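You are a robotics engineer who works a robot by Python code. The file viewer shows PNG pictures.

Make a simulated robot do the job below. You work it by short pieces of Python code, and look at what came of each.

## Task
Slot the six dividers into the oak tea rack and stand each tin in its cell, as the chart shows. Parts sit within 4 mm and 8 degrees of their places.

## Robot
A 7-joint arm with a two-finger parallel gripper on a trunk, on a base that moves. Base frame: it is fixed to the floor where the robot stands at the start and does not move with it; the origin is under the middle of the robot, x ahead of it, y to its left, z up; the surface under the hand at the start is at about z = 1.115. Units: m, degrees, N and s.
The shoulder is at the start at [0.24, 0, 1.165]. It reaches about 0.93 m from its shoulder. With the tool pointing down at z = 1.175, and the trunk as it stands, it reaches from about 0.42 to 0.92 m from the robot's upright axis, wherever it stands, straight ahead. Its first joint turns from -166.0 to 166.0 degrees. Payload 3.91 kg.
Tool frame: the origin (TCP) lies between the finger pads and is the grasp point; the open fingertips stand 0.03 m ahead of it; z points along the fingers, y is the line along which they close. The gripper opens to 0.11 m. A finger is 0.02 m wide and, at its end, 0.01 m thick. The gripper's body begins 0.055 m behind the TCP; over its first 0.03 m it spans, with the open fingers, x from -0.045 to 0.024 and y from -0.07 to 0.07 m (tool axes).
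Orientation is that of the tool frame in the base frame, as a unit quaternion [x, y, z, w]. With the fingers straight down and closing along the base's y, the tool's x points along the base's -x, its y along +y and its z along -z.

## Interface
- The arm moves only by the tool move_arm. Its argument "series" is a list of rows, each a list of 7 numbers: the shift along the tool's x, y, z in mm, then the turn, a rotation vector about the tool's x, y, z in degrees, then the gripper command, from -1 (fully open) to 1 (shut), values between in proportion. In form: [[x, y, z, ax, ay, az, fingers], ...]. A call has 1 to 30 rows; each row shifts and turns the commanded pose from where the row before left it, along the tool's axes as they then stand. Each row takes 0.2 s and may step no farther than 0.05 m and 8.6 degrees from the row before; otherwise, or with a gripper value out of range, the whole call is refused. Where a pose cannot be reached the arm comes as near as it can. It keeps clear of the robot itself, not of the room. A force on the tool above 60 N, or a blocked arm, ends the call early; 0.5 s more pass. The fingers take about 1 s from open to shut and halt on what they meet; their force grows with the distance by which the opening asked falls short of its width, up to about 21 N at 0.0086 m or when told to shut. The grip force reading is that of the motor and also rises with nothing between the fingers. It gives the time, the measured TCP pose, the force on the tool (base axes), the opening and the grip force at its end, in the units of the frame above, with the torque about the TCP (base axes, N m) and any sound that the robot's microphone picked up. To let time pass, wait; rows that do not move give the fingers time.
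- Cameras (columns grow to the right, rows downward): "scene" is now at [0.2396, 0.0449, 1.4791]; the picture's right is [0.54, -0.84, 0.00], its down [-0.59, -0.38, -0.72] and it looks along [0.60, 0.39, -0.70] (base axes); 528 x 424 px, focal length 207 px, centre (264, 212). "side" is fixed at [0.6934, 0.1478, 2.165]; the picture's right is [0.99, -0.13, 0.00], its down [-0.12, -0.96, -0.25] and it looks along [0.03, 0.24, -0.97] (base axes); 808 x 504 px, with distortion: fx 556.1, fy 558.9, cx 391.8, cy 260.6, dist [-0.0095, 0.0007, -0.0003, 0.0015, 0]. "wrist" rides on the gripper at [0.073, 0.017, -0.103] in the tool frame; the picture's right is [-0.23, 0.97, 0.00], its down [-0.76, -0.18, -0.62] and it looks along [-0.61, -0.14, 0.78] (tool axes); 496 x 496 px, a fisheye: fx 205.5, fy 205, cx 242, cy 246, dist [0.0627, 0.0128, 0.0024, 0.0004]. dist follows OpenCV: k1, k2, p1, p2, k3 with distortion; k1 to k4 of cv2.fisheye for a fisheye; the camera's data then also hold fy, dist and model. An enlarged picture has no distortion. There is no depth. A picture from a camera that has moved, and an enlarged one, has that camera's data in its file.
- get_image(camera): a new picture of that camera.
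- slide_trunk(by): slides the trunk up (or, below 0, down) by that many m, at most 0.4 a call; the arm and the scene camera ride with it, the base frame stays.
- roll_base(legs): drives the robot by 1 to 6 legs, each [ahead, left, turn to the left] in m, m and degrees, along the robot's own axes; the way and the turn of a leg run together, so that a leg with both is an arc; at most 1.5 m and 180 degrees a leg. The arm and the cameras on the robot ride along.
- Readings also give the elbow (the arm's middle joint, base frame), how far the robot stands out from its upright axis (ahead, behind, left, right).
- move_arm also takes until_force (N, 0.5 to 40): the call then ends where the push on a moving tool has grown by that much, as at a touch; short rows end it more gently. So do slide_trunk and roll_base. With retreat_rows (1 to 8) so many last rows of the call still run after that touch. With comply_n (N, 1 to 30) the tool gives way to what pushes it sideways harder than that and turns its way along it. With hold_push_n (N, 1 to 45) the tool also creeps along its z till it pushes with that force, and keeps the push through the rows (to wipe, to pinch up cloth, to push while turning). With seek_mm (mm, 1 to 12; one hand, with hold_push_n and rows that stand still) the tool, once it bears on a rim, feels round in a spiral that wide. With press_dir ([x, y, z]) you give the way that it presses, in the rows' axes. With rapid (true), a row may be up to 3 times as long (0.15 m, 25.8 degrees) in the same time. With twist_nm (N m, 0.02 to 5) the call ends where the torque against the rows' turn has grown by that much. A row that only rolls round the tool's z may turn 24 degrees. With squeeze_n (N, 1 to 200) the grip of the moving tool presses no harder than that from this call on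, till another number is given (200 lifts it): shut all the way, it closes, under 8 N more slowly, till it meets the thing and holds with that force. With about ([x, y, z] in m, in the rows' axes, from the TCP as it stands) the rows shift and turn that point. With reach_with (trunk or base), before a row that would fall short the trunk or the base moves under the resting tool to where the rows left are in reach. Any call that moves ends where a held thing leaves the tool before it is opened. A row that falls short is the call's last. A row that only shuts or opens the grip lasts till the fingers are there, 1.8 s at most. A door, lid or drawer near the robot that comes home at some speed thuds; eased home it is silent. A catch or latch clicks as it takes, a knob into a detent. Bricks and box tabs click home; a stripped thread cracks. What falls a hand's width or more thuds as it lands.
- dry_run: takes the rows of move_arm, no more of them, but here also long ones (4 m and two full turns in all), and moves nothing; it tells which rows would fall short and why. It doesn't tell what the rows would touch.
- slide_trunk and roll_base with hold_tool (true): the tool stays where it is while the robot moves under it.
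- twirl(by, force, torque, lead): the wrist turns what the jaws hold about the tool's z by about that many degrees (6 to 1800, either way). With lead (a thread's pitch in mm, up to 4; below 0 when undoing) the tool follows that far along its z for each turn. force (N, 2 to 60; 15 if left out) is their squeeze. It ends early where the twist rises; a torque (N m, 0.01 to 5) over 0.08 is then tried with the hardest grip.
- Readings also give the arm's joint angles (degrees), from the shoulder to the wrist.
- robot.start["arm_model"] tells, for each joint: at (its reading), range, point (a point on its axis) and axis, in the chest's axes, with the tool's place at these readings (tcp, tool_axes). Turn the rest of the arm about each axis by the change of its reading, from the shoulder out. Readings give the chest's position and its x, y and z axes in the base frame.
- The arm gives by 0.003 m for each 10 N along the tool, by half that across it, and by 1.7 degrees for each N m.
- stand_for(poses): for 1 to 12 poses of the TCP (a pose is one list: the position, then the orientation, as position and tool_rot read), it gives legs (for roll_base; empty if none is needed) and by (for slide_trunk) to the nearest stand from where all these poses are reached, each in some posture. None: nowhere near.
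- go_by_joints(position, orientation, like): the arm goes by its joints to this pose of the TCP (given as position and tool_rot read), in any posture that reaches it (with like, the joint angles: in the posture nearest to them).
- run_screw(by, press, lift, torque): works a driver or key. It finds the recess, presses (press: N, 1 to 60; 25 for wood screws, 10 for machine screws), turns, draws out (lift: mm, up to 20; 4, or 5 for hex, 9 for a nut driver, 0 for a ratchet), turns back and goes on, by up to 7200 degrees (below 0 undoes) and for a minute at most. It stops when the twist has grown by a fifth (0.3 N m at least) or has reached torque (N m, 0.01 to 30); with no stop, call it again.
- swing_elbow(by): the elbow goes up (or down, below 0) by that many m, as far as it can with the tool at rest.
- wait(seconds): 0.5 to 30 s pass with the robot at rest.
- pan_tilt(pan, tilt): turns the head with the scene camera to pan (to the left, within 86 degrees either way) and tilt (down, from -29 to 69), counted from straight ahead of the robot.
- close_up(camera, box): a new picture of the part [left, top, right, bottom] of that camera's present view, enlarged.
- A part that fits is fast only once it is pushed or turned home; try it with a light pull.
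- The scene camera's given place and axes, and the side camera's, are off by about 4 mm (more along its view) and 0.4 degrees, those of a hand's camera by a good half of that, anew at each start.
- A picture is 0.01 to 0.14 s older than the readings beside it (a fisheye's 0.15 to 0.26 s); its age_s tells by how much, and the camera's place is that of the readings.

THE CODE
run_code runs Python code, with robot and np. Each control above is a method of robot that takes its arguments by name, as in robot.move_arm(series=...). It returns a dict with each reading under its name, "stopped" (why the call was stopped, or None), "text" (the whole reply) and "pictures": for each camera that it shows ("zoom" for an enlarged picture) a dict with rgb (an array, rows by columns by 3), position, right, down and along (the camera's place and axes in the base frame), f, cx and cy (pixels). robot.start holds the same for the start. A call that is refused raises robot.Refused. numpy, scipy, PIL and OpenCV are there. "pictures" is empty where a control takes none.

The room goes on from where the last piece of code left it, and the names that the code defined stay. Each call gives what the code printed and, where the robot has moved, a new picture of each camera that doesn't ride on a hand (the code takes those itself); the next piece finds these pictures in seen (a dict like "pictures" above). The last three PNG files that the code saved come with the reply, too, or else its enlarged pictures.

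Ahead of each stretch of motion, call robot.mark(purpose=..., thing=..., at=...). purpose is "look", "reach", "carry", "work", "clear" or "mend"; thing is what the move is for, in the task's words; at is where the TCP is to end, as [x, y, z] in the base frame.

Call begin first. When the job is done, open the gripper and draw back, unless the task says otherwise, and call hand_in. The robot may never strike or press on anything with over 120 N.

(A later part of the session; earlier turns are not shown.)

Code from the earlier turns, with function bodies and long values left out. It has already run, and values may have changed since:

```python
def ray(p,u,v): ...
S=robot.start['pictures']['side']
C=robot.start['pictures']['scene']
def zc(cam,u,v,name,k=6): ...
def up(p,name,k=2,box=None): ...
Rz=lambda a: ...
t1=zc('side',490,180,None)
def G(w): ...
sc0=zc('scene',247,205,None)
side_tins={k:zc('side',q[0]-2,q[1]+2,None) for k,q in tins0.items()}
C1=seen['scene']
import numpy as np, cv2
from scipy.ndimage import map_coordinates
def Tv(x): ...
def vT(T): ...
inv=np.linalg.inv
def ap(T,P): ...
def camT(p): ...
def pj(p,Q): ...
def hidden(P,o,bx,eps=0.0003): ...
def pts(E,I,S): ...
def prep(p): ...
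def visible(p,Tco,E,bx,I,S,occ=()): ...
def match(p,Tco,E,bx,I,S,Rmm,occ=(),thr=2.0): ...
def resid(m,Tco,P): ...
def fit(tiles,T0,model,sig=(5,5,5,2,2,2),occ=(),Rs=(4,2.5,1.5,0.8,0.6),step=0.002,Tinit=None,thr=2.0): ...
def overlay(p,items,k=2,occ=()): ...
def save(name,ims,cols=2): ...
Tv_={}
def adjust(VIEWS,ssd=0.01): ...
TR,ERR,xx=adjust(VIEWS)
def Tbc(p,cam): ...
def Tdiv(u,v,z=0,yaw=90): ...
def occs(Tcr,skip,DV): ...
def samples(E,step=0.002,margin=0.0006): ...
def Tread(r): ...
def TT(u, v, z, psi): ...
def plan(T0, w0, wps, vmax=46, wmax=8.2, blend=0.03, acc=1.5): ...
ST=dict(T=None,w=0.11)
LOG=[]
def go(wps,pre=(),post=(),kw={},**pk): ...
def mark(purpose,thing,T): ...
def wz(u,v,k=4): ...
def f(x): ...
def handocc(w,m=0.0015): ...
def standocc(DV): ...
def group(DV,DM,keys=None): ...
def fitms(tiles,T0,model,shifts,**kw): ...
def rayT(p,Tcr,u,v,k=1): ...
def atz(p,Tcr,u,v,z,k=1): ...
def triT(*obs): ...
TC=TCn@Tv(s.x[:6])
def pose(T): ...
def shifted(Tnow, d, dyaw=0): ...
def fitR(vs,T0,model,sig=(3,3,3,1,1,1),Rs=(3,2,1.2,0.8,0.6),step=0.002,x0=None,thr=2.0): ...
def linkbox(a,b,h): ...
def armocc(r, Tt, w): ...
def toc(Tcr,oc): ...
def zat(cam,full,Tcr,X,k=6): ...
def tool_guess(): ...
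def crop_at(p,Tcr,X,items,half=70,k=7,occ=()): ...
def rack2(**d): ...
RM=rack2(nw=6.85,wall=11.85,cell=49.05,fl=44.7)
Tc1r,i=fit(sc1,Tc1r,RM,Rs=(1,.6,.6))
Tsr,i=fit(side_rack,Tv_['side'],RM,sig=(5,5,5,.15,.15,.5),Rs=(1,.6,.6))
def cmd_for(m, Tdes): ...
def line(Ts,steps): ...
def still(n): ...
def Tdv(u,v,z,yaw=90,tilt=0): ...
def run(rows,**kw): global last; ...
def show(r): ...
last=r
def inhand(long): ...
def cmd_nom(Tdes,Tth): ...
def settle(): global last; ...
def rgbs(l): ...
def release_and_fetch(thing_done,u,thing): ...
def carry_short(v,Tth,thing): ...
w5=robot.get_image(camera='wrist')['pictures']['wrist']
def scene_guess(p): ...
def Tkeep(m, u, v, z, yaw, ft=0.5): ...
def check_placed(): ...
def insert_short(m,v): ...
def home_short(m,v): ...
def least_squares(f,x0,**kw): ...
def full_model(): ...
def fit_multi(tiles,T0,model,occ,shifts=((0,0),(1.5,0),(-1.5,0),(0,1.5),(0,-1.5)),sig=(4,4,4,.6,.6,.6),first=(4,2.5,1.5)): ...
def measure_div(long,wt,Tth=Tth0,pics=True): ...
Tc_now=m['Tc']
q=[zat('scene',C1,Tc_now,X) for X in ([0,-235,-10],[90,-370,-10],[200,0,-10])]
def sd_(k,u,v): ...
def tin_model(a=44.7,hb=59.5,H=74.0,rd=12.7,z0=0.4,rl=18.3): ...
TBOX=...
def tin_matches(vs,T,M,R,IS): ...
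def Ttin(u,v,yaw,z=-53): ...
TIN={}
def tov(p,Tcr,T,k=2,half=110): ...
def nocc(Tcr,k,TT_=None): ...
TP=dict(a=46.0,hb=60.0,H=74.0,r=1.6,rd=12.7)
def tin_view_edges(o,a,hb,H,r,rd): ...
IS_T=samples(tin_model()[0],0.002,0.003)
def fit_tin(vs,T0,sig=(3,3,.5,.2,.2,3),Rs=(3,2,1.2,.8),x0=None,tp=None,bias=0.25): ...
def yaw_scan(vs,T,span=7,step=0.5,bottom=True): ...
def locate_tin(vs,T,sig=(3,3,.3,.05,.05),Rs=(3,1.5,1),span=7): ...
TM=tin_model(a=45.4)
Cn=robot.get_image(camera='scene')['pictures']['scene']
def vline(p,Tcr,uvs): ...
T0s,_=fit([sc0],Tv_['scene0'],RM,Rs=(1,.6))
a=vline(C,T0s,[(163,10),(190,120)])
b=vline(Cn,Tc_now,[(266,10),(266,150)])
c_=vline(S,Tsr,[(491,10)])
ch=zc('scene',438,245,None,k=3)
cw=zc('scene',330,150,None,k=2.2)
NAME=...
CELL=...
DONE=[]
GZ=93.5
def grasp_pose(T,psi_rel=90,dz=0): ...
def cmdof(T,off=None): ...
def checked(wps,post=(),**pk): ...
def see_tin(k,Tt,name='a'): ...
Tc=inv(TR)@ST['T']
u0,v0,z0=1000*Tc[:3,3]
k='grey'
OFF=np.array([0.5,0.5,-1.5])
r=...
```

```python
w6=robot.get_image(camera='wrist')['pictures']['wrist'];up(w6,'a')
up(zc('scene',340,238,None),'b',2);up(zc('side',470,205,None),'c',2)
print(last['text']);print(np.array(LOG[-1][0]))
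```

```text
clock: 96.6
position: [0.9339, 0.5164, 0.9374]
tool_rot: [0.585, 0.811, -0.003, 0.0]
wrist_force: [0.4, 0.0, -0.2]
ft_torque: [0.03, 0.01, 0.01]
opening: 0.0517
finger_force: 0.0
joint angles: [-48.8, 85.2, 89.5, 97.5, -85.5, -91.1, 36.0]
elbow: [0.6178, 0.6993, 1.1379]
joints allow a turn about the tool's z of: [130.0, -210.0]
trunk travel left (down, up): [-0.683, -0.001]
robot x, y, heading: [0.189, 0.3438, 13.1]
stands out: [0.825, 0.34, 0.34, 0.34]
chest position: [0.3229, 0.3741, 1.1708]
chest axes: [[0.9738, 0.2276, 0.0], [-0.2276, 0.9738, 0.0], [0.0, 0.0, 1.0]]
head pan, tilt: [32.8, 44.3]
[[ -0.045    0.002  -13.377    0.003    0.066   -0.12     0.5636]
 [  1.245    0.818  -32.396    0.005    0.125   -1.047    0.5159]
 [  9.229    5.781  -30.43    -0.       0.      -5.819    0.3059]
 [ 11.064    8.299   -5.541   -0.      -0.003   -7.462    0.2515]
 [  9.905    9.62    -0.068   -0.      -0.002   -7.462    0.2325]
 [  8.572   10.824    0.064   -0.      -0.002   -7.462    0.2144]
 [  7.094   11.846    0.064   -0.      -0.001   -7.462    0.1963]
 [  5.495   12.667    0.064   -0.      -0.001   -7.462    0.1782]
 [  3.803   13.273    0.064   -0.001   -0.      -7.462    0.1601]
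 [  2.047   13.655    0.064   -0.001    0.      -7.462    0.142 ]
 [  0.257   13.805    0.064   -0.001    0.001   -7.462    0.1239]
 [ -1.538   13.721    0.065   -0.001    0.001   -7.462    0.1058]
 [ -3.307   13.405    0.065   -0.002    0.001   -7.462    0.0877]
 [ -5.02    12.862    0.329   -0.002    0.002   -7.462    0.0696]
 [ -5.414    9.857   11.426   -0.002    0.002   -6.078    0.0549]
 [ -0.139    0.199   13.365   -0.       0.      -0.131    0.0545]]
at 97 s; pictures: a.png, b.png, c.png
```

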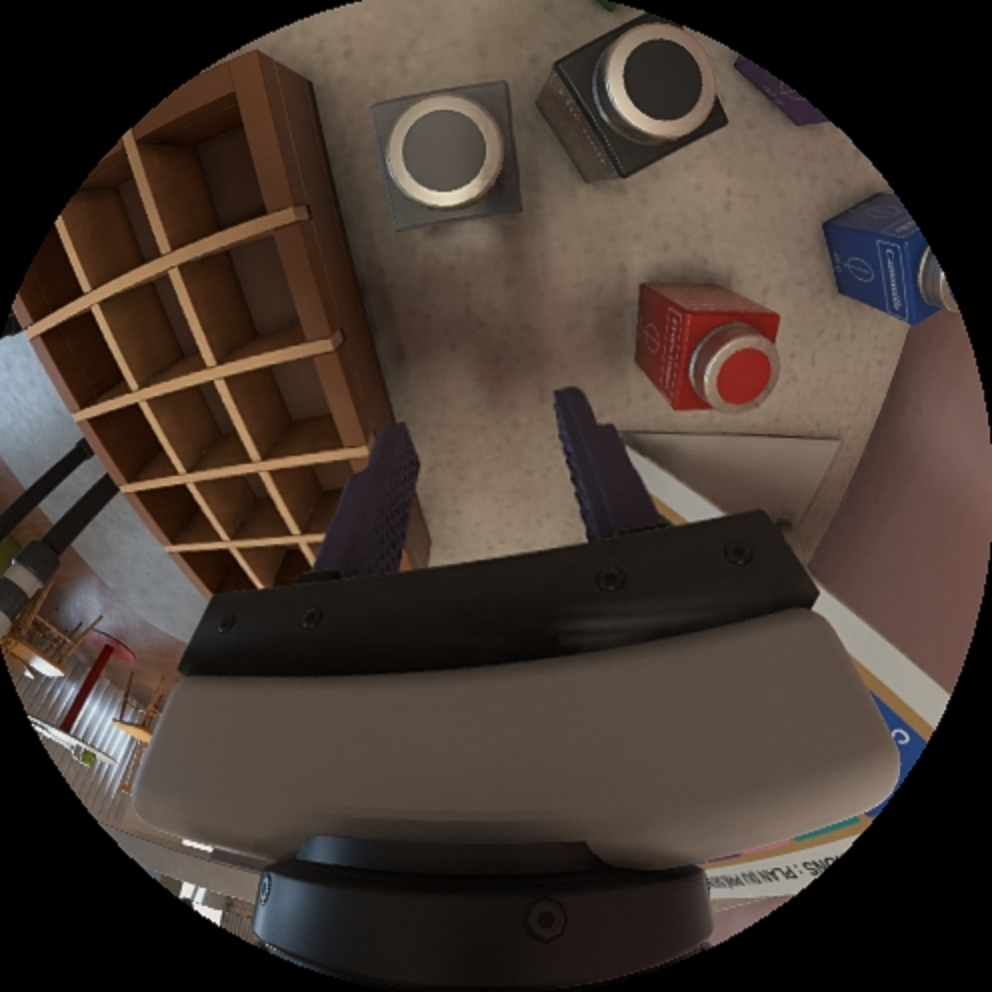

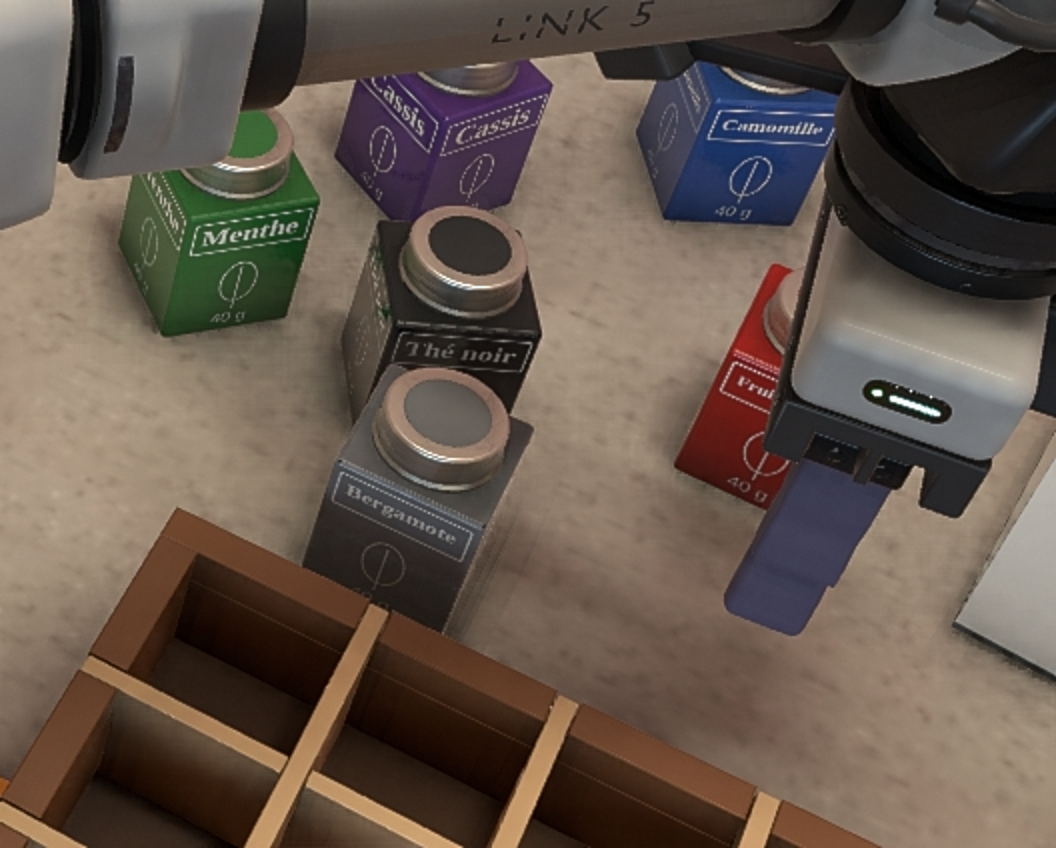

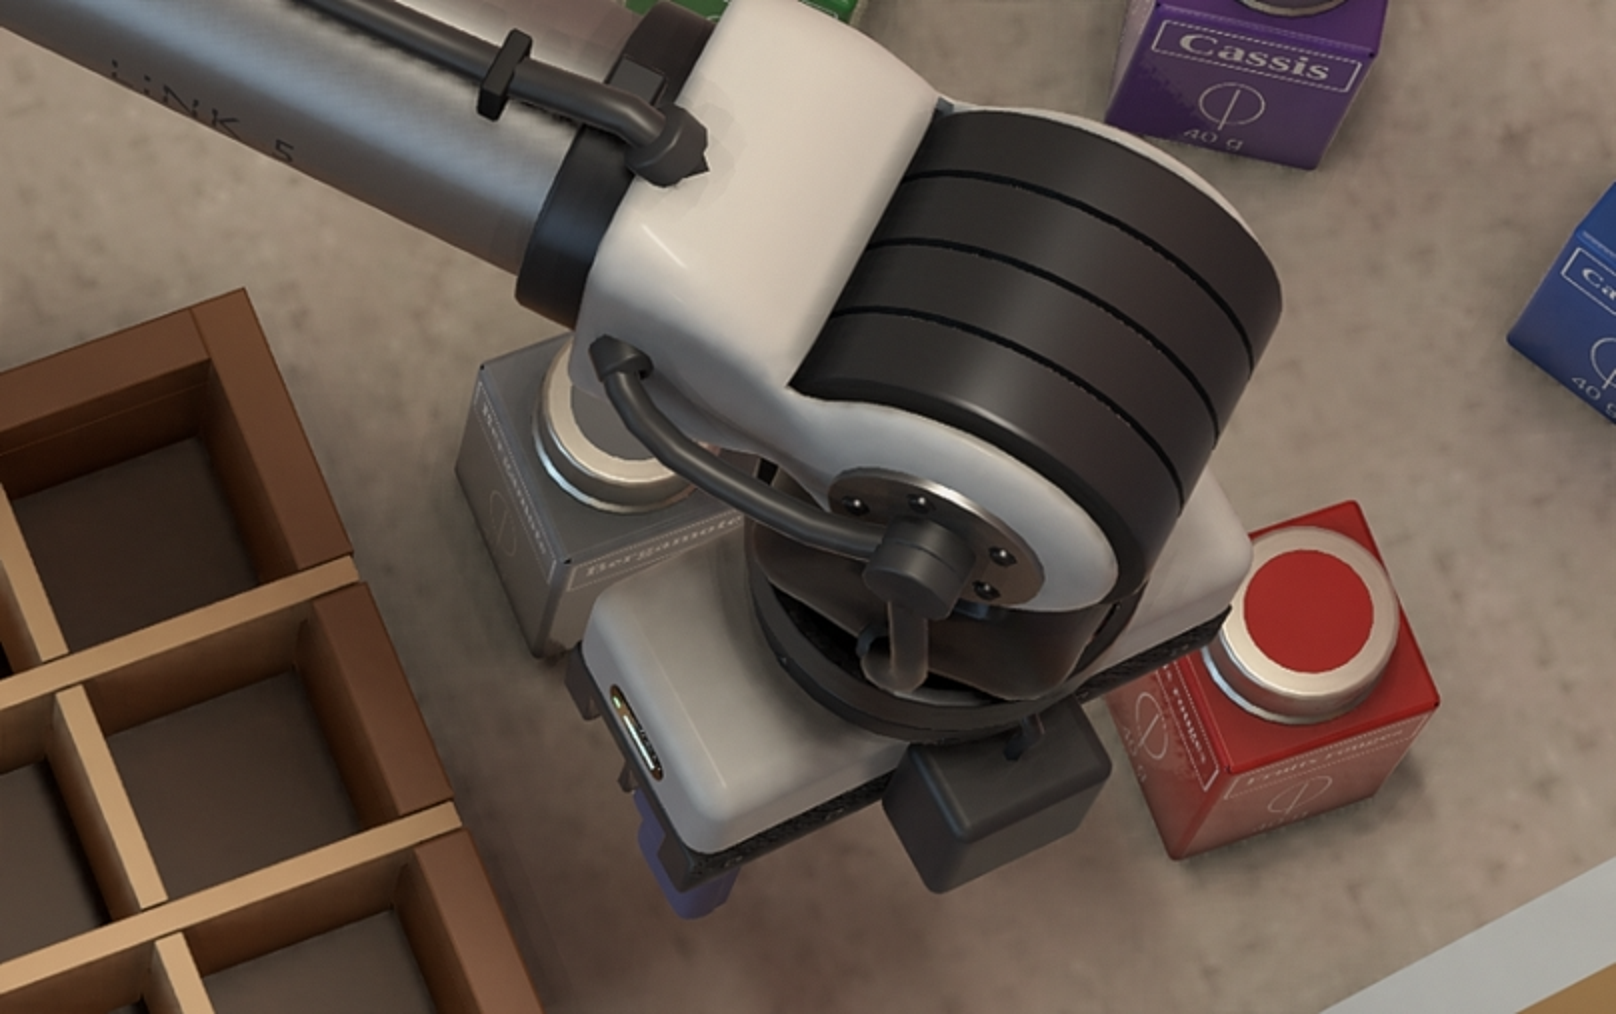

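```python
FM=full_model()
Tt=tool_guess();Twr=inv(TC)@inv(Tt);hw=[(inv(TC),handocc(last['opening']))]
wt=[wz(120,80),wz(130,170),wz(65,170)]
Twr,i=fit_multi(wt,Twr,FM,hw);Tt=inv(Twr)@inv(TC);print('tool',pose(Tt),'cmd',pose(inv(TR)@ST['T']),i['n'],i['med'])
X=atz(wz(222,76,6),Twr,248,248,21);g=wz(222,76,4)
o,d=ray(dict(w6,position=inv(Twr)[:3,3],right=Twr[0,:3],down=Twr[1,:3],along=Twr[2,:3]),222.2,75.5);X=1000*(o+d*(0.021-o[2])/d[2]);print(X)
TIN['grey']=Ttin(X[0],X[1],3)
cg=zat('scene',C1,Tc1r,[X[0],X[1],-10]);Tc=scene_guess(cg)
T,i=locate_tin([(g,Twr,[])],TIN['grey'],sig=(4,4,.5,.05,.05));print('wrist',pose(T),i['n'],i['med'])
T2,i=locate_tin([(cg,Tc,[(Tc,FM[1])])],T,sig=(4,4,.3,.05,.05));print('scene',pose(T2),i['n'],i['med'])
TIN['grey']=T
def recheck(keys,cam='side'):
    arm=armocc(last,tool_guess(),last['opening']);ims=[]
    for k in keys:
        Tcr=Tsr;p=zat('side',S,Tsr,1000*ap(TIN[k],np.array([0,0,.05])))
        T,i=fit_tin([(p,Tcr,toc(Tcr,arm+[(np.eye(4),FM[1])])+nocc(Tcr,k))],TIN[k],sig=(3,3,.3,.05,.05,.5),Rs=(2,1,.8))
        print(k,np.round(pose(T)-pose(TIN[k]),1)[:4],i['n'],round(i['score']));ims.append(crop_at(p,Tcr,1000*ap(TIN[k],np.array([0,0,.045])),[(Tcr@TIN[k],TM[:2])],half=95,k=1))
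    return ims
ims=recheck([k for k in TIN if k!='grey']);save('a',ims,7);save('b',overlay(g,[(Twr@T,TM[:2])],1))
```

```text
tool [151.    -5.2   62.73  95.34  -0.18  -0.27] cmd [151.95  -5.19  62.21  94.93   0.     0.  ] 1580 0.09026502204581506
[151.6184  89.2256  21.    ]
wrist [151.61  89.06 -51.22  -0.09  -0.     0.  ] 216 0.041165939418893224
scene [149.71  89.37 -51.1    0.32  -0.02   0.  ] 227 0.18216441714444367
green1 [-0.   0.3  0.  -0. ] 55 53
purple [0.1 0.2 0.  0.1] 129 114
black1 [0. 0. 0. 0.] 0 0
blue1 [-0.1  0.1  0.1  0.2] 249 197
red [-0.4 -0.5  0.  -0. ] 50 37
blue2 [-0.  -0.1  0.  -0. ] 258 227
pink [ 0.   0.   0.1 -0. ] 258 210
brown [-0.1  0.1  0.   0.1] 257 216
teal [-0.  -0.   0.   0.1] 258 221
yellow [ 0.  -0.1  0.   0.1] 258 221
green2 [ 0.  -0.   0.1  0.1] 258 227
black2 [ 0.  -0.1  0.  -0. ] 258 221
white [-0.   0.1  0.  -0.1] 254 176
orange [-0.   0.   0.1 -0. ] 258 203
at 97 s; pictures: a.png, b.png
```

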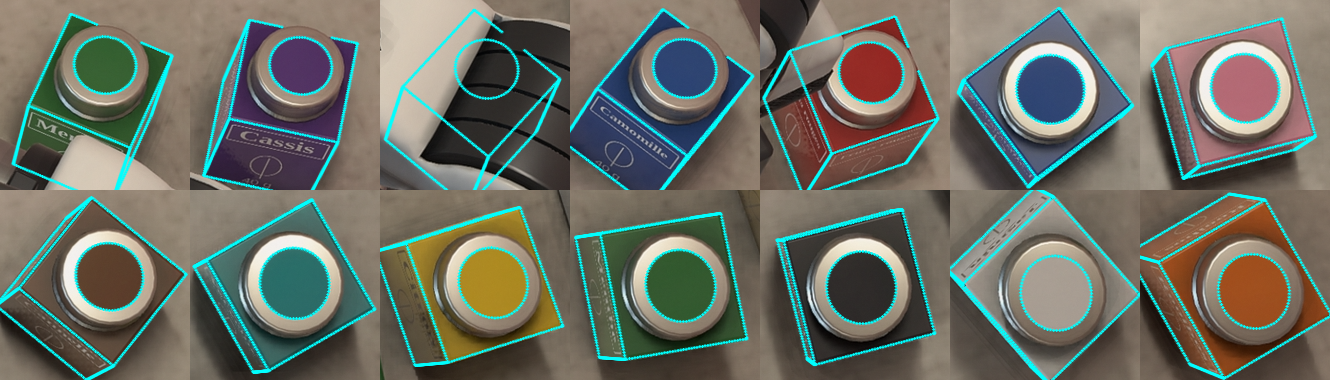

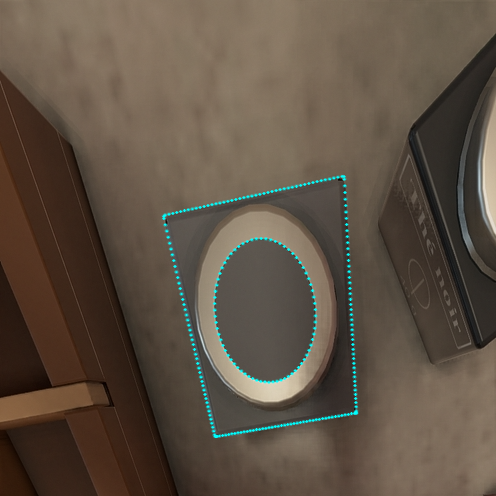

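```python
OFF=1000*((inv(TR)@ST['T'])[:3,3]-Tt[:3,3]);OFF[1]+=0.7;print(OFF)
TIN['grey']=Ttin(151.3,89.1,0,-52.8);k='grey'
mark('mend',NAME[k]+' tin',cmdof(grasp_pose(TIN[k])))
r=checked([(cmdof(TT(151,5,70,94.5)),None),(cmdof(grasp_pose(TIN[k],90,30)),None),(cmdof(grasp_pose(TIN[k],90,0)),None)],blend=[0.01,0.014],vmax=36,acc=2,post=[[0,0,0,0,0,0,1]])
Tti0=inv(grasp_pose(Ttin(0,0,0,0)))
def see_held(Tti,name='a'):
    w=last['opening'];wt=[wz(236,208,3.5)];hw=[(inv(TC),handocc(w,0.001))];Tct=inv(TC)
    T,i=locate_tin([(p,Tct,hw) for p in wt],Tti,sig=(3,3,2,.5,.5),Rs=(3,2,1),span=4)
    save(name,[overlay(wt[0],[(Tct@T,TM[:2])],2,hw)])
    print('in hand',np.round(vT(inv(Tti)@T),2),i['n'],round(i['med'],2),'sd',np.round(i['sd'],2));return T,i
Tti,i=see_held(Tti0)
up(zat('scene',C1,Tc1r,[151,89,20]),'b',2)
```

```text
[ 0.945   0.7027 -0.5142]
t 99.3 tcp [150.52  91.1   39.64  90.25   0.05  -0.25] F [-0.2, -0.2, 0.4] tq [0.01, -0.01, 0.0] open 0.0367 grip 20.8 q [-58.2, 84.3, 91.5, 95.5, -84.3, -89.0, 52.4] 
in hand [ 0.69  1.07  2.05  0.06 -0.29 -0.59] 216 0.03 sd [0.17 0.23 0.18 0.14 0.13 0.  ]
at 99 s; pictures: scene, side, a.png, b.png
```

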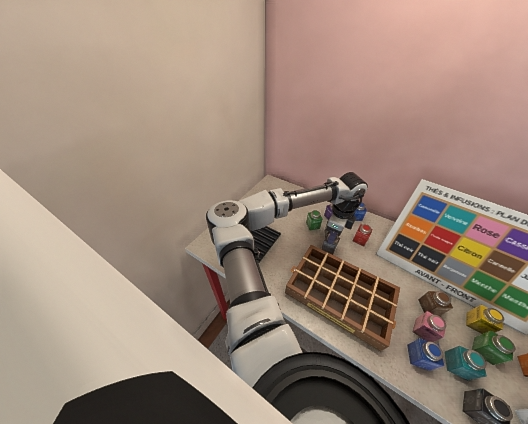

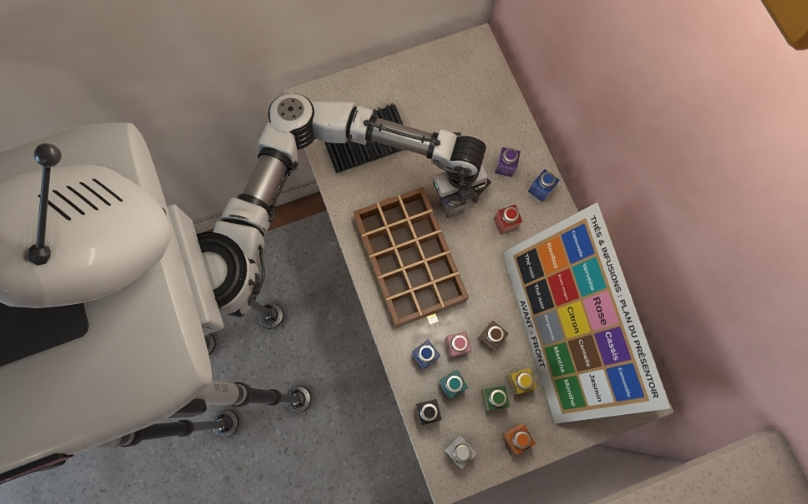

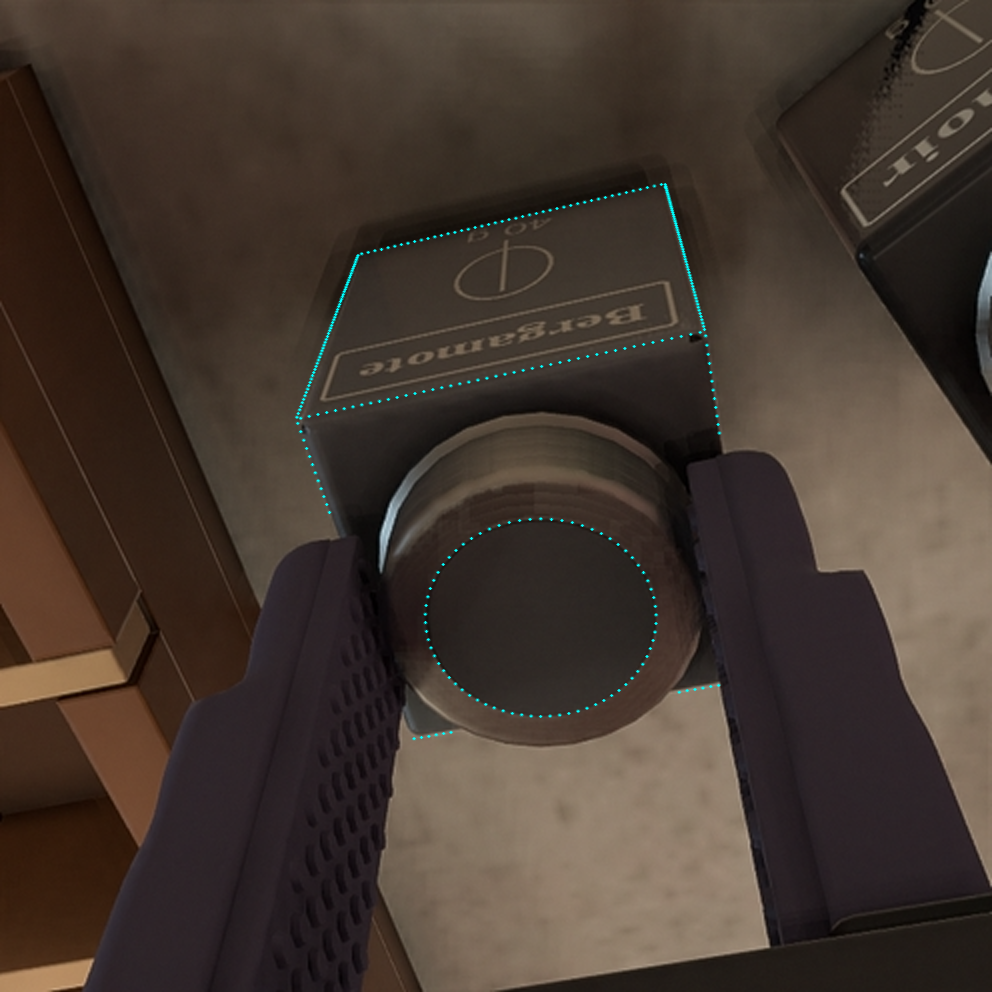

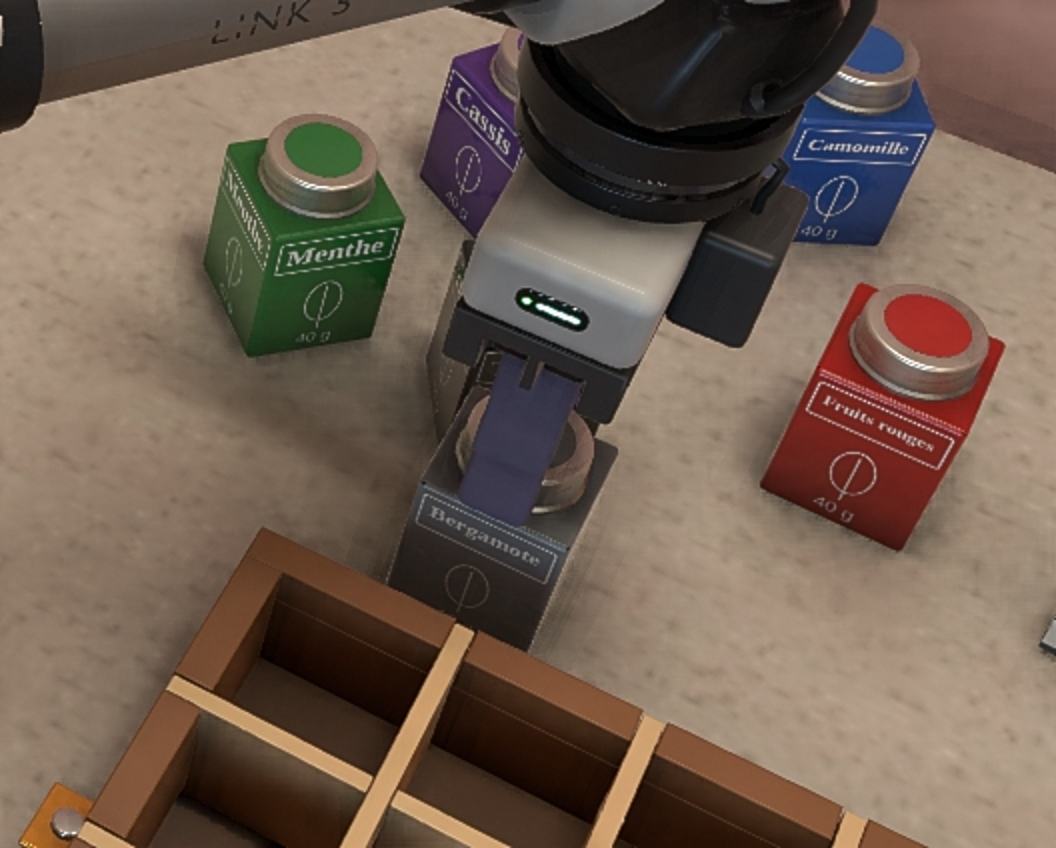

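```python
Tt=tool_guess();Twr=inv(TC)@inv(Tt);hw=[(inv(TC),handocc(last['opening'],.001))]
wt=[wz(120,150),wz(130,230),wz(65,230)]
Twr,i=fit_multi(wt,Twr,FM,hw+[(Twr@TIN['grey'],TBOX)]);Tt=inv(Twr)@inv(TC);print('tool',pose(Tt),'cmd',pose(inv(TR)@ST['T']),i['n'],i['med'])
print('tin by wrist',pose(Tt@Tti))
g2=wz(236,208,3.5);cg=zat('scene',C1,Tc1r,[151,89,0]);ct=[zc('scene',322,280,None),zc('scene',365,310,None)];arm=armocc(last,Tt,last['opening'])
Tg=scene_guess(cg);Tc,i2=fit(ct,Tg,FM,sig=(1,1,3,.1,.1,.1),occ=toc(Tg,arm),Rs=(2.5,1.5,1,.6))
vs=[(g2,Twr,hw),(cg,Tc,toc(Tc,arm+[(np.eye(4),FM[1])]))]
def tin_dims(obs,tp0,keys=('a','hb','H','rd','r'),Rs=(1,.8,.6)):
    I,S_=IS_T;n=len(keys);x=np.r_[[tp0[k] for k in keys],np.zeros(4*len(obs))]
    mk=lambda x:dict(tp0,**dict(zip(keys,x[:n])))
    def TT_(o,y): return o[1]@Tv([y[0],y[1],y[2],0,0,y[3]])
    for R in Rs:
        ms=[]
        for j,o in enumerate(obs):
            T=TT_(o,x[n+4*j:])
            for p,Tcr,oc in o[0]:
                cam=inv(Tcr@T)[:3,3];E,bx,sil=tin_view_edges(cam,**mk(x));sel=np.where(sil[I])[0];mm=match(p,Tcr@T,E,bx,I[sel],S_[sel],R,oc)
                if mm: mm['idx']=sel[mm['idx']];ms.append((j,mm,Tcr,cam))
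        def f(x):
            out=[(x[:n]-[tp0[k] for k in keys])/1.0,np.tile(x[n+3::4]/.05,9)]
            for j,mm,Tcr,cam in ms: out.append(resid(mm,Tcr@TT_(obs[j],x[n+4*j:]),pts(tin_view_edges(cam,**mk(x))[0],I,S_))/.6)
            return np.concatenate(out)
        x=least_squares(f,x,loss='soft_l1').x
    return mk(x),[TT_(o,x[n+4*j:]) for j,o in enumerate(obs)]
T0_=Tt@Tti;p_=pose(T0_);T0_=Ttin(p_[0],p_[1],p_[3],p_[2])
obs=[(vs,T0_)]+[([(side_tins[k],Tsr,nocc(Tsr,k)),(q[0],Tc_now,nocc(Tc_now,k))],TIN[k]) for k in('pink','blue2')]
tp,Ts=tin_dims(obs,TP);print(tp,[pose(T) for T in Ts])
tp1,Ts=tin_dims(obs[:1],TP);print(tp1,[pose(T) for T in Ts])
```

```text
tool [150.1   89.76  40.63  90.27  -0.03  -0.3 ] cmd [152.25  89.8   40.19  90.    -0.     0.  ] 1039 0.10525985460848186
tin by wrist [150.75  90.36 -50.82  -0.32  -0.27   0.24]
{'a': np.float64(46.3449288903571), 'hb': np.float64(61.59568152004269), 'H': np.float64(75.3846240174927), 'r': np.float64(2.2955815293711823), 'rd': np.float64(12.822125539896627)} [array([150.28,  89.86, -53.47,  -0.33,   0.  ,   0.  ]), array([  28.51, -236.71,  -54.59,   -6.31,    0.06,   -0.03]), array([ -49.46, -231.69,  -54.3 ,   16.  ,    0.09,   -0.04])]
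{'a': np.float64(45.940491018535894), 'hb': np.float64(60.48660667214652), 'H': np.float64(74.19327933122753), 'r': np.float64(2.531015290557062), 'rd': np.float64(12.730665795490136)} [array([150.43,  90.56, -51.17,  -0.32,   0.  ,   0.  ])]
at 99 s; pictures: 462_zoom.png, 463_zoom.png, 464_zoom.png
```

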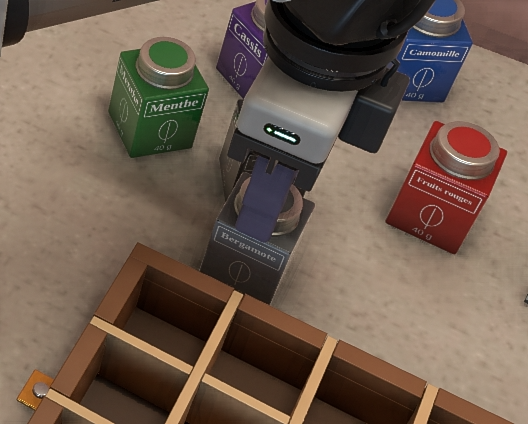

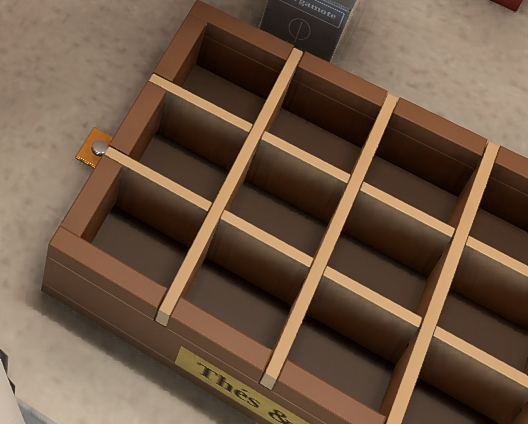

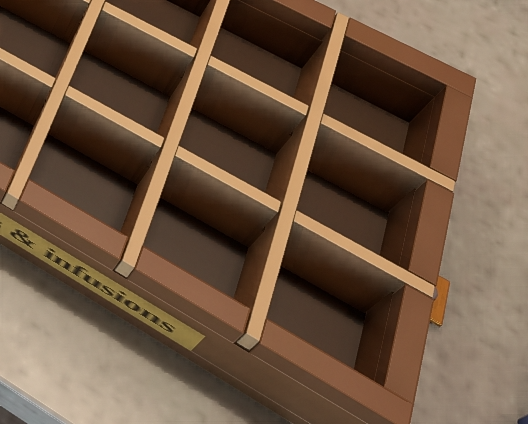

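```python
TP=dict(a=46.2,hb=61.0,H=75.0,r=2.3,rd=12.8);TM=tin_model(a=45.2,hb=60.4,H=75,rd=12.8,z0=.6)
TBOX=np.array([[(-23.6,23.6),(-23.6,23.6),(0,62)],[(-19,19),(-12,12),(61,76)],[(-12,12),(-19,19),(61,76)],[(-16,16),(-16,16),(61,76)]])/1000
ZT=-53.8;ZF=-44.7;GZ=94.3
for k_ in TIN: p_=pose(TIN[k_]);TIN[k_]=Ttin(p_[0],p_[1],p_[3],ZT)
def yaw_scan(vs,T,span=7,step=0.5,bottom=True):
    s=np.linspace(-19,19,39);o=np.arange(19.5,25.6,0.25);ang=np.arange(-span,span+.01,step);sc=np.zeros(len(ang))
    for p,Tcr,oc in vs:
        g=prep(p);Tco=Tcr@T;cam=inv(Tco)[:3,3];H,W_=g.shape[:2]
        for z in ([60.3,0.7] if bottom else [60.3]):
            for e in range(4):
                R0=Rz(e*np.pi/2)
                if z<1 and (R0.T@cam)[0]<0.026: continue
                c=(np.c_[np.full(39,23.4),s,np.full(39,z+(.9 if z>1 else 0))]/1000)@R0.T;Q=ap(Tco,c);uv=pj(p,Q)
                ok=(Q[:,2]>.01)&(uv[:,0]>14)&(uv[:,0]<W_-15)&(uv[:,1]>14)&(uv[:,1]<H-15)
                ci=(np.c_[np.full(39,21.5),s,np.full(39,61.2)]/1000)@R0.T
                ok&=~hidden(c,cam,TBOX[1:])
                if z>1: ok&=~hidden(ci,cam,TBOX[1:])
                for To,b in oc: Ti=inv(To);ok&=~hidden(ap(Ti,Q),Ti[:3,3],b)
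                if ok.sum()<10: continue
                G_=np.stack(np.meshgrid(o,s[ok],indexing='ij'),-1).reshape(-1,2);G_=np.c_[G_,np.full(len(G_),z)]/1000;v=[]
                for a in ang:
                    uv=pj(p,ap(Tco,G_@Rz(e*np.pi/2+np.radians(a)).T))
                    pr=np.stack([map_coordinates(g[:,:,ch],[uv[:,1],uv[:,0]],order=1,mode='nearest') for ch in range(3)],-1).reshape(len(o),-1,3).mean(1)
                    v.append((np.diff(pr,axis=0)**2).sum())
                v=np.array(v);sc+=ok.sum()*v/(v.max()+20)
    if sc.max()==0: return 0,0
    j=int(np.clip(sc.argmax(),1,len(ang)-2));a,b,c=sc[j-1:j+2]
    return ang[j]+step*np.clip(.5*(a-c)/(a-2*b+c-1e-12),-1,1),sc.max()/(sc.min()+1e-9)
CU={-55:-55.05,0:-.1,55:54.95};CV={-110:-110.2,-55:-55.45,0:-.4,55:54.7,110:109.9}
def cell(k,z,yaw=0): return Ttin(CU[CELL[k][0]],CV[CELL[k][1]],yaw,z)
Tti0=inv(grasp_pose(Ttin(0,0,0,0)))
Tti,i=see_held(Tti0)
def clear_z(k,a,b):
    z=0;a=np.array(a[:2]);b=np.array(b[:2])
    for j,T in TIN.items():
        if j==k: continue
        c=1000*T[:2,3];t=np.clip((c-a)@(b-a)/((b-a)@(b-a)),0,1)
        if np.linalg.norm(a+t*(b-a)-c)<78: z=max(z,1000*T[2,3]+75)
    return z
def carry_tin(k,Tti,offr):
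    Tc=inv(TR)@ST['T'];p0=pose(Tc);zc_=clear_z(k,p0,CELL[k])+24
    mark('carry',NAME[k]+' tin',cmdof(cell(k,ZF)@inv(Tti),offr))
    Tup=ST['T'].copy();Tup[2,3]+=(zc_-ZT)/1000
    return checked([(Tup,None),(cmdof(cell(k,zc_)@inv(Tti),offr),None),(cmdof(cell(k,7)@inv(Tti),offr),None)],blend=[0.016,0.014],vmax=42,acc=2)
WT=[(140,110),(300,95),(345,200),(130,215)]
def measure_tin(k,Tti,off,multi=True,tiles=None):
    global OFF
    OFF=np.array(off,float);Tt=tool_guess();w=last['opening'];Twr=inv(TC)@inv(Tt);hw=[(inv(TC),handocc(w,.001))]
    others=[(T,TBOX) for j,T in TIN.items() if j!=k and np.linalg.norm(T[:2,3])<0.32]
    wt=[wz(*q,3.2) for q in (tiles or WT)];g=wz(236,208,3.5)
    Twr,i1=fit_multi(wt,Twr,FM,hw+[(inv(TC)@Tti,TBOX)]+toc(Twr,others),shifts=((0,0),(1.2,1.2),(-1.2,-1.2)))
    Tt=inv(Twr)@inv(TC);Td=Tt@Tti;rk=[(np.eye(4),FM[1])]+others
    vw=[(g,Twr,hw+toc(Twr,rk))];Tw,iw=locate_tin(vw,Td,sig=(2,2,1,.4,.4),Rs=(2,1),span=3)
    print('rack',i1['n'],round(i1['med'],2),'tool',pose(Tt),'cmd-seen',np.round(pose(inv(TR)@ST['T'])-pose(Tt),1)[:4])
    print('tin wrist',pose(Tw),iw['n'],round(iw['med'],2));Td=Tw;ims=[overlay(g,[(Twr@Td,TM[:2]),(Twr,FM)],1,hw+toc(Twr,others))]
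    if multi:
        X=1000*ap(Td,np.array([0,0,.03]));cg=zat('scene',C1,Tc1r,X);sg=zat('side',S,Tsr,X);arm=armocc(last,Tt,w)
        Tg=scene_guess(cg);Tc,i2=fit([cg],Tg,FM,sig=(.7,.7,2,.05,.05,.05),occ=toc(Tg,arm+others+[(Td,TBOX)]),Rs=(2,1,.6))
        Td,i=locate_tin(vw+[(cg,Tc,toc(Tc,arm+rk)),(sg,Tsr,toc(Tsr,arm+rk))],Td,sig=(2,2,2,.4,.4),Rs=(1.5,1),span=2)
        print('tin all  ',pose(Td),i['n'],round(i['med'],2),'scene',i2['n'],np.round(i2['x'][:3],2))
        ims+=[overlay(cg,[(Tc@Td,TM[:2])],1,toc(Tc,arm+rk)),overlay(sg,[(Tsr@Td,TM[:2])],1,toc(Tsr,arm+rk))[:,140:668]]
    save('a',ims,3)
    OFF=1000*((inv(TR)@ST['T'])[:3,3]-Tt[:3,3])
    return dict(Tt=Tt,Td=Td,Tcmd=ST['T'].copy(),wt=wt,Twr=Twr)
offr=[0.2,1.2,-1.2]
r=carry_tin('grey',Tti,offr)
m=measure_tin('grey',Tti,offr)
```

```text
in hand [ 0.46  0.75  1.03  0.2  -0.19 -0.55] 214 0.04 sd [0.17 0.23 0.18 0.14 0.13 0.  ]
t 101.9 tcp [-55.59  -0.84  98.74  90.75  -0.11  -0.23] F [0.1, -0.1, -0.4] tq [0.0, 0.03, -0.04] open 0.0367 grip 21.3 q [-70.1, 88.4, 86.6, 138.7, -91.7, -93.1, 20.8] 
rack 1362 0.08 tool [-54.21  -0.73 100.64  90.82  -0.28  -0.39] cmd-seen [-0.8  1.1 -1.6 -0.3]
tin wrist [-54.17  -0.61   7.39   0.27   0.06   0.19] 214 0.04
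tin all   [-54.35  -0.87   7.19   0.19   0.18   0.29] 301 0.06 scene 396 [ 0.18  0.03 -0.41]
at 102 s; pictures: scene, side, a.png
```

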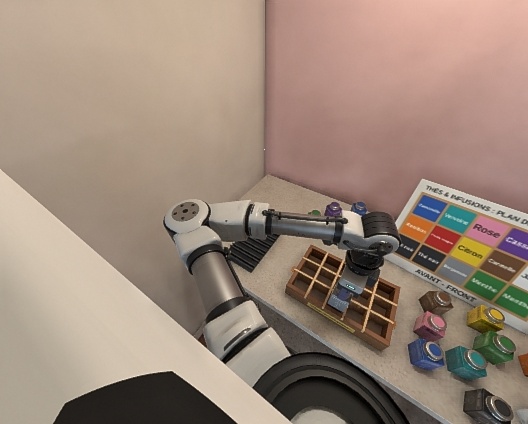

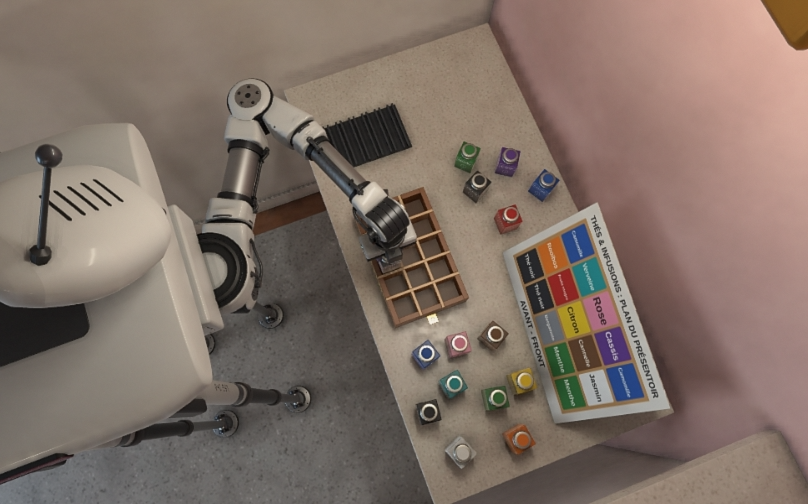

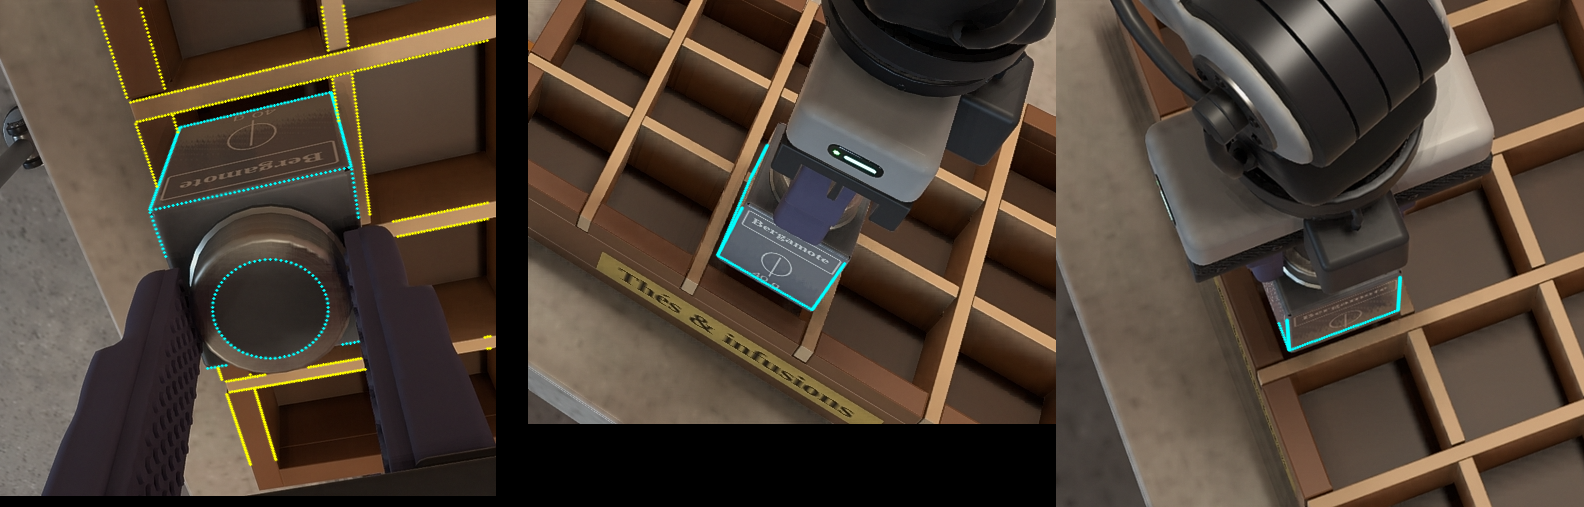

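```python
def lower_tin(k,m):
    p=pose(m['Td']);u,v=CU[CELL[k][0]],CV[CELL[k][1]];yw=90*round(p[3]/90)
    r=run(line([cmd_for(m,Tkeep(m,u,v,z,yw,1.0)) for z in(p[2]-3,-1,ZF-3)],[1,1,9]),until_force=4)
    z=1000*(inv(m['Tt'])@m['Td'])[2,3];zz=p[2]+1000*(ST['T'][2,3]-m['Tcmd'][2,3]);print('foot z by command',round(zz,1))
    return zz
zz=lower_tin('grey',m)
m2=measure_tin('grey',inv(m['Tt'])@m['Td'],OFF)
```

```text
t 104.9 tcp [-54.48  -0.48  48.74  90.75  -0.11  -0.23] F [0.7, -0.2, 2.0] tq [0.01, 0.02, -0.01] open 0.0367 grip 21.5 q [-70.6, 84.9, 94.7, 138.6, -83.2, -90.5, 21.2] STOP: stopped in row 11: the force on the tool changed by as much as was asked; t
foot z by command -43.1
rack 1084 0.07 tool [-55.14  -0.37  50.36  90.78  -0.24  -0.42] cmd-seen [-0.5  1.4 -1.6 -0.4]
tin wrist [-55.31  -0.4  -42.9    0.16   0.24   0.26] 173 0.03
tin all   [-54.98   0.39 -42.5    0.31   0.03  -0.15] 191 0.04 scene 318 [ 0.27  0.02 -0.5 ]
at 105 s; pictures: scene, side, a.png
```

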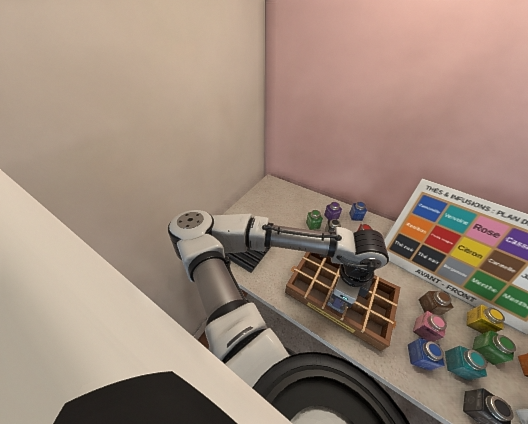

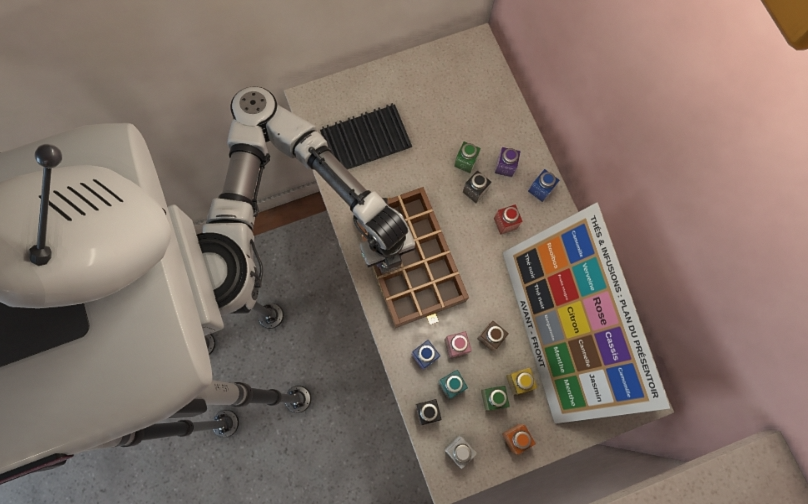

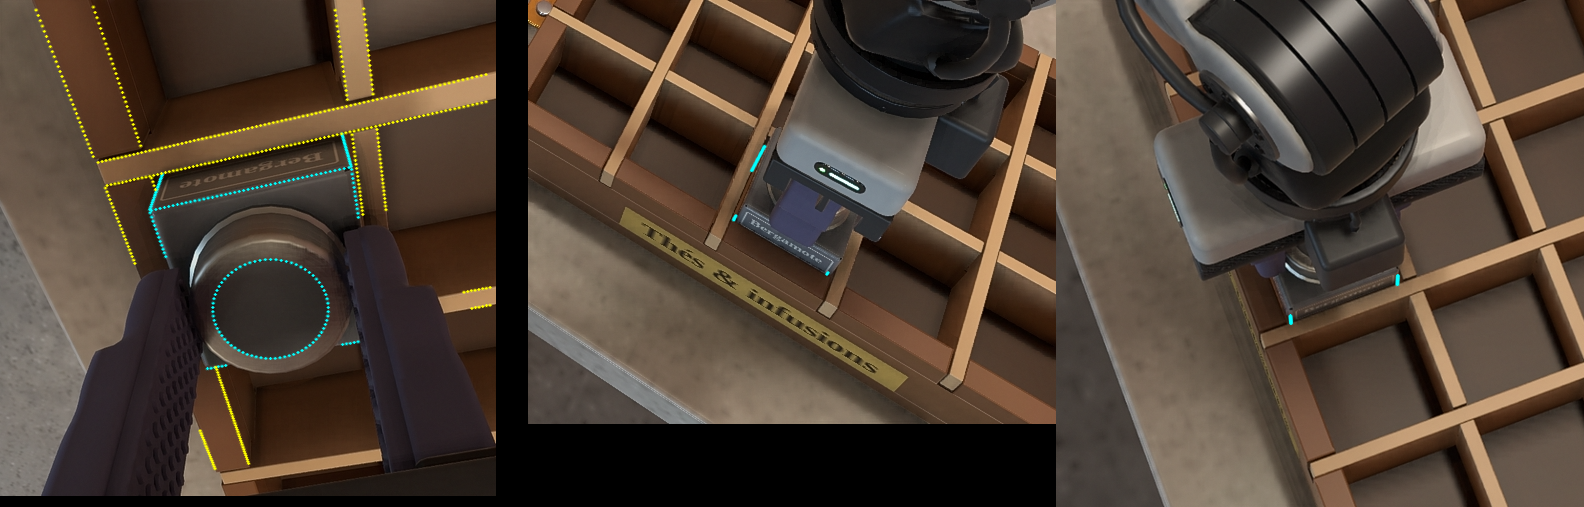

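```python
ZF=-44.0
def confirm(k):
    arm=armocc(last,tool_guess(),last['opening']);X=1000*ap(TIN[k],np.array([0,0,.05]));best=0
    p=zat('side',S,Tsr,X);T,i=fit_tin([(p,Tsr,toc(Tsr,arm+[(np.eye(4),FM[1])])+nocc(Tsr,k))],TIN[k],sig=(3,3,.3,.05,.05,.5),Rs=(2,1,.8))
    d=pose(T)-pose(TIN[k]);print('confirm',k,np.round(d[:4],1),i['n'],round(i['score']))
    return i['n']>40 and i['score']>0.5*i['n'] and np.abs(d[:2]).max()<1.5
def reach_tin(prev,k,rel=90,off=None,via=None):
    global OFF
    p0=pose(inv(TR)@ST['T'])
    if prev:
        mark('clear',NAME[prev]+' tin',TR@TT(p0[0],p0[1],88,p0[3]))
        r=run([[0,0,0,0,0,0,G(0.0445)]]);assert r['opening']>0.042
        TIN[prev]=cell(prev,ZF);DONE.append(prev)
    pk=pose(TIN[k]);OFF=np.array(off if off is not None else [0.4+.003*pk[0],0.5+.003*pk[1],-1.0])
    mark('reach',NAME[k]+' tin',cmdof(grasp_pose(TIN[k],rel)))
    wps=([(TR@TT(p0[0],p0[1],90,p0[3]),0.0445)] if prev else [])+[(cmdof(grasp_pose(TIN[k],rel,47)),0.052),(cmdof(grasp_pose(TIN[k],rel,23)),0.052)]
    r=checked(wps,blend=[0.018,0.016][-(len(wps)-1):],vmax=44,acc=2)
    Tti,i=see_tin(k,tool_guess(),'b');return Tti,i
def grip_tin(k,Tti,rel=90):
    Tt=tool_guess();Ts=Tt@Tti;p=pose(Ts);top=1000*ap(Ts,np.array([0,0,.068]))
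    dz=np.clip(p[2]-0.7-ZT,-2.5,2.5)*0.7
    Tg=grasp_pose(Ttin(top[0],top[1],p[3],ZT+dz),rel);Tm_=Tg.copy();Tm_[2,3]+=0.012
    r=go([(cmdof(Tm_),None),(cmdof(Tg),None)],blend=0.004,vmax=16,acc=1,post=[[0,0,0,0,0,0,1]])
    assert 0.034<r['opening']<0.039,r['opening']
    return see_held(inv(grasp_pose(Ttin(0,0,0,0),rel)),'c')
assert confirm('blue2')
Tti,i=reach_tin('grey','blue2')
```

```text
confirm blue2 [ 0.1 -0.1 -0.   0. ] 258 230
t 106.2 tcp [-55.92  -0.04  50.04  90.75  -0.11  -0.23] F [-0.3, 0.5, -1.0] tq [0.0, 0.02, -0.04] open 0.0447 grip 0.1 q [-70.6, 84.9, 94.5, 138.6, -83.4, -90.6, 21.1] 
    ['mean force: [0.05, -0.18, 0.17]']
t 108.5 tcp [ -49.99 -232.79   64.34  105.93    0.08    0.08] F [0.2, -0.2, 0.9] tq [-0.01, -0.02, -0.01] open 0.0517 grip 0.2 q [-27.2, 86.1, 91.1, 124.5, -86.1, -91.3, -23.4] 
blue2 seen - known [-1.4   0.09 -0.64 -0.07 -0.26  0.15] 247 0.04 sd [0.14 0.19 0.2 ]
at 108 s; pictures: scene, side, b.png
```

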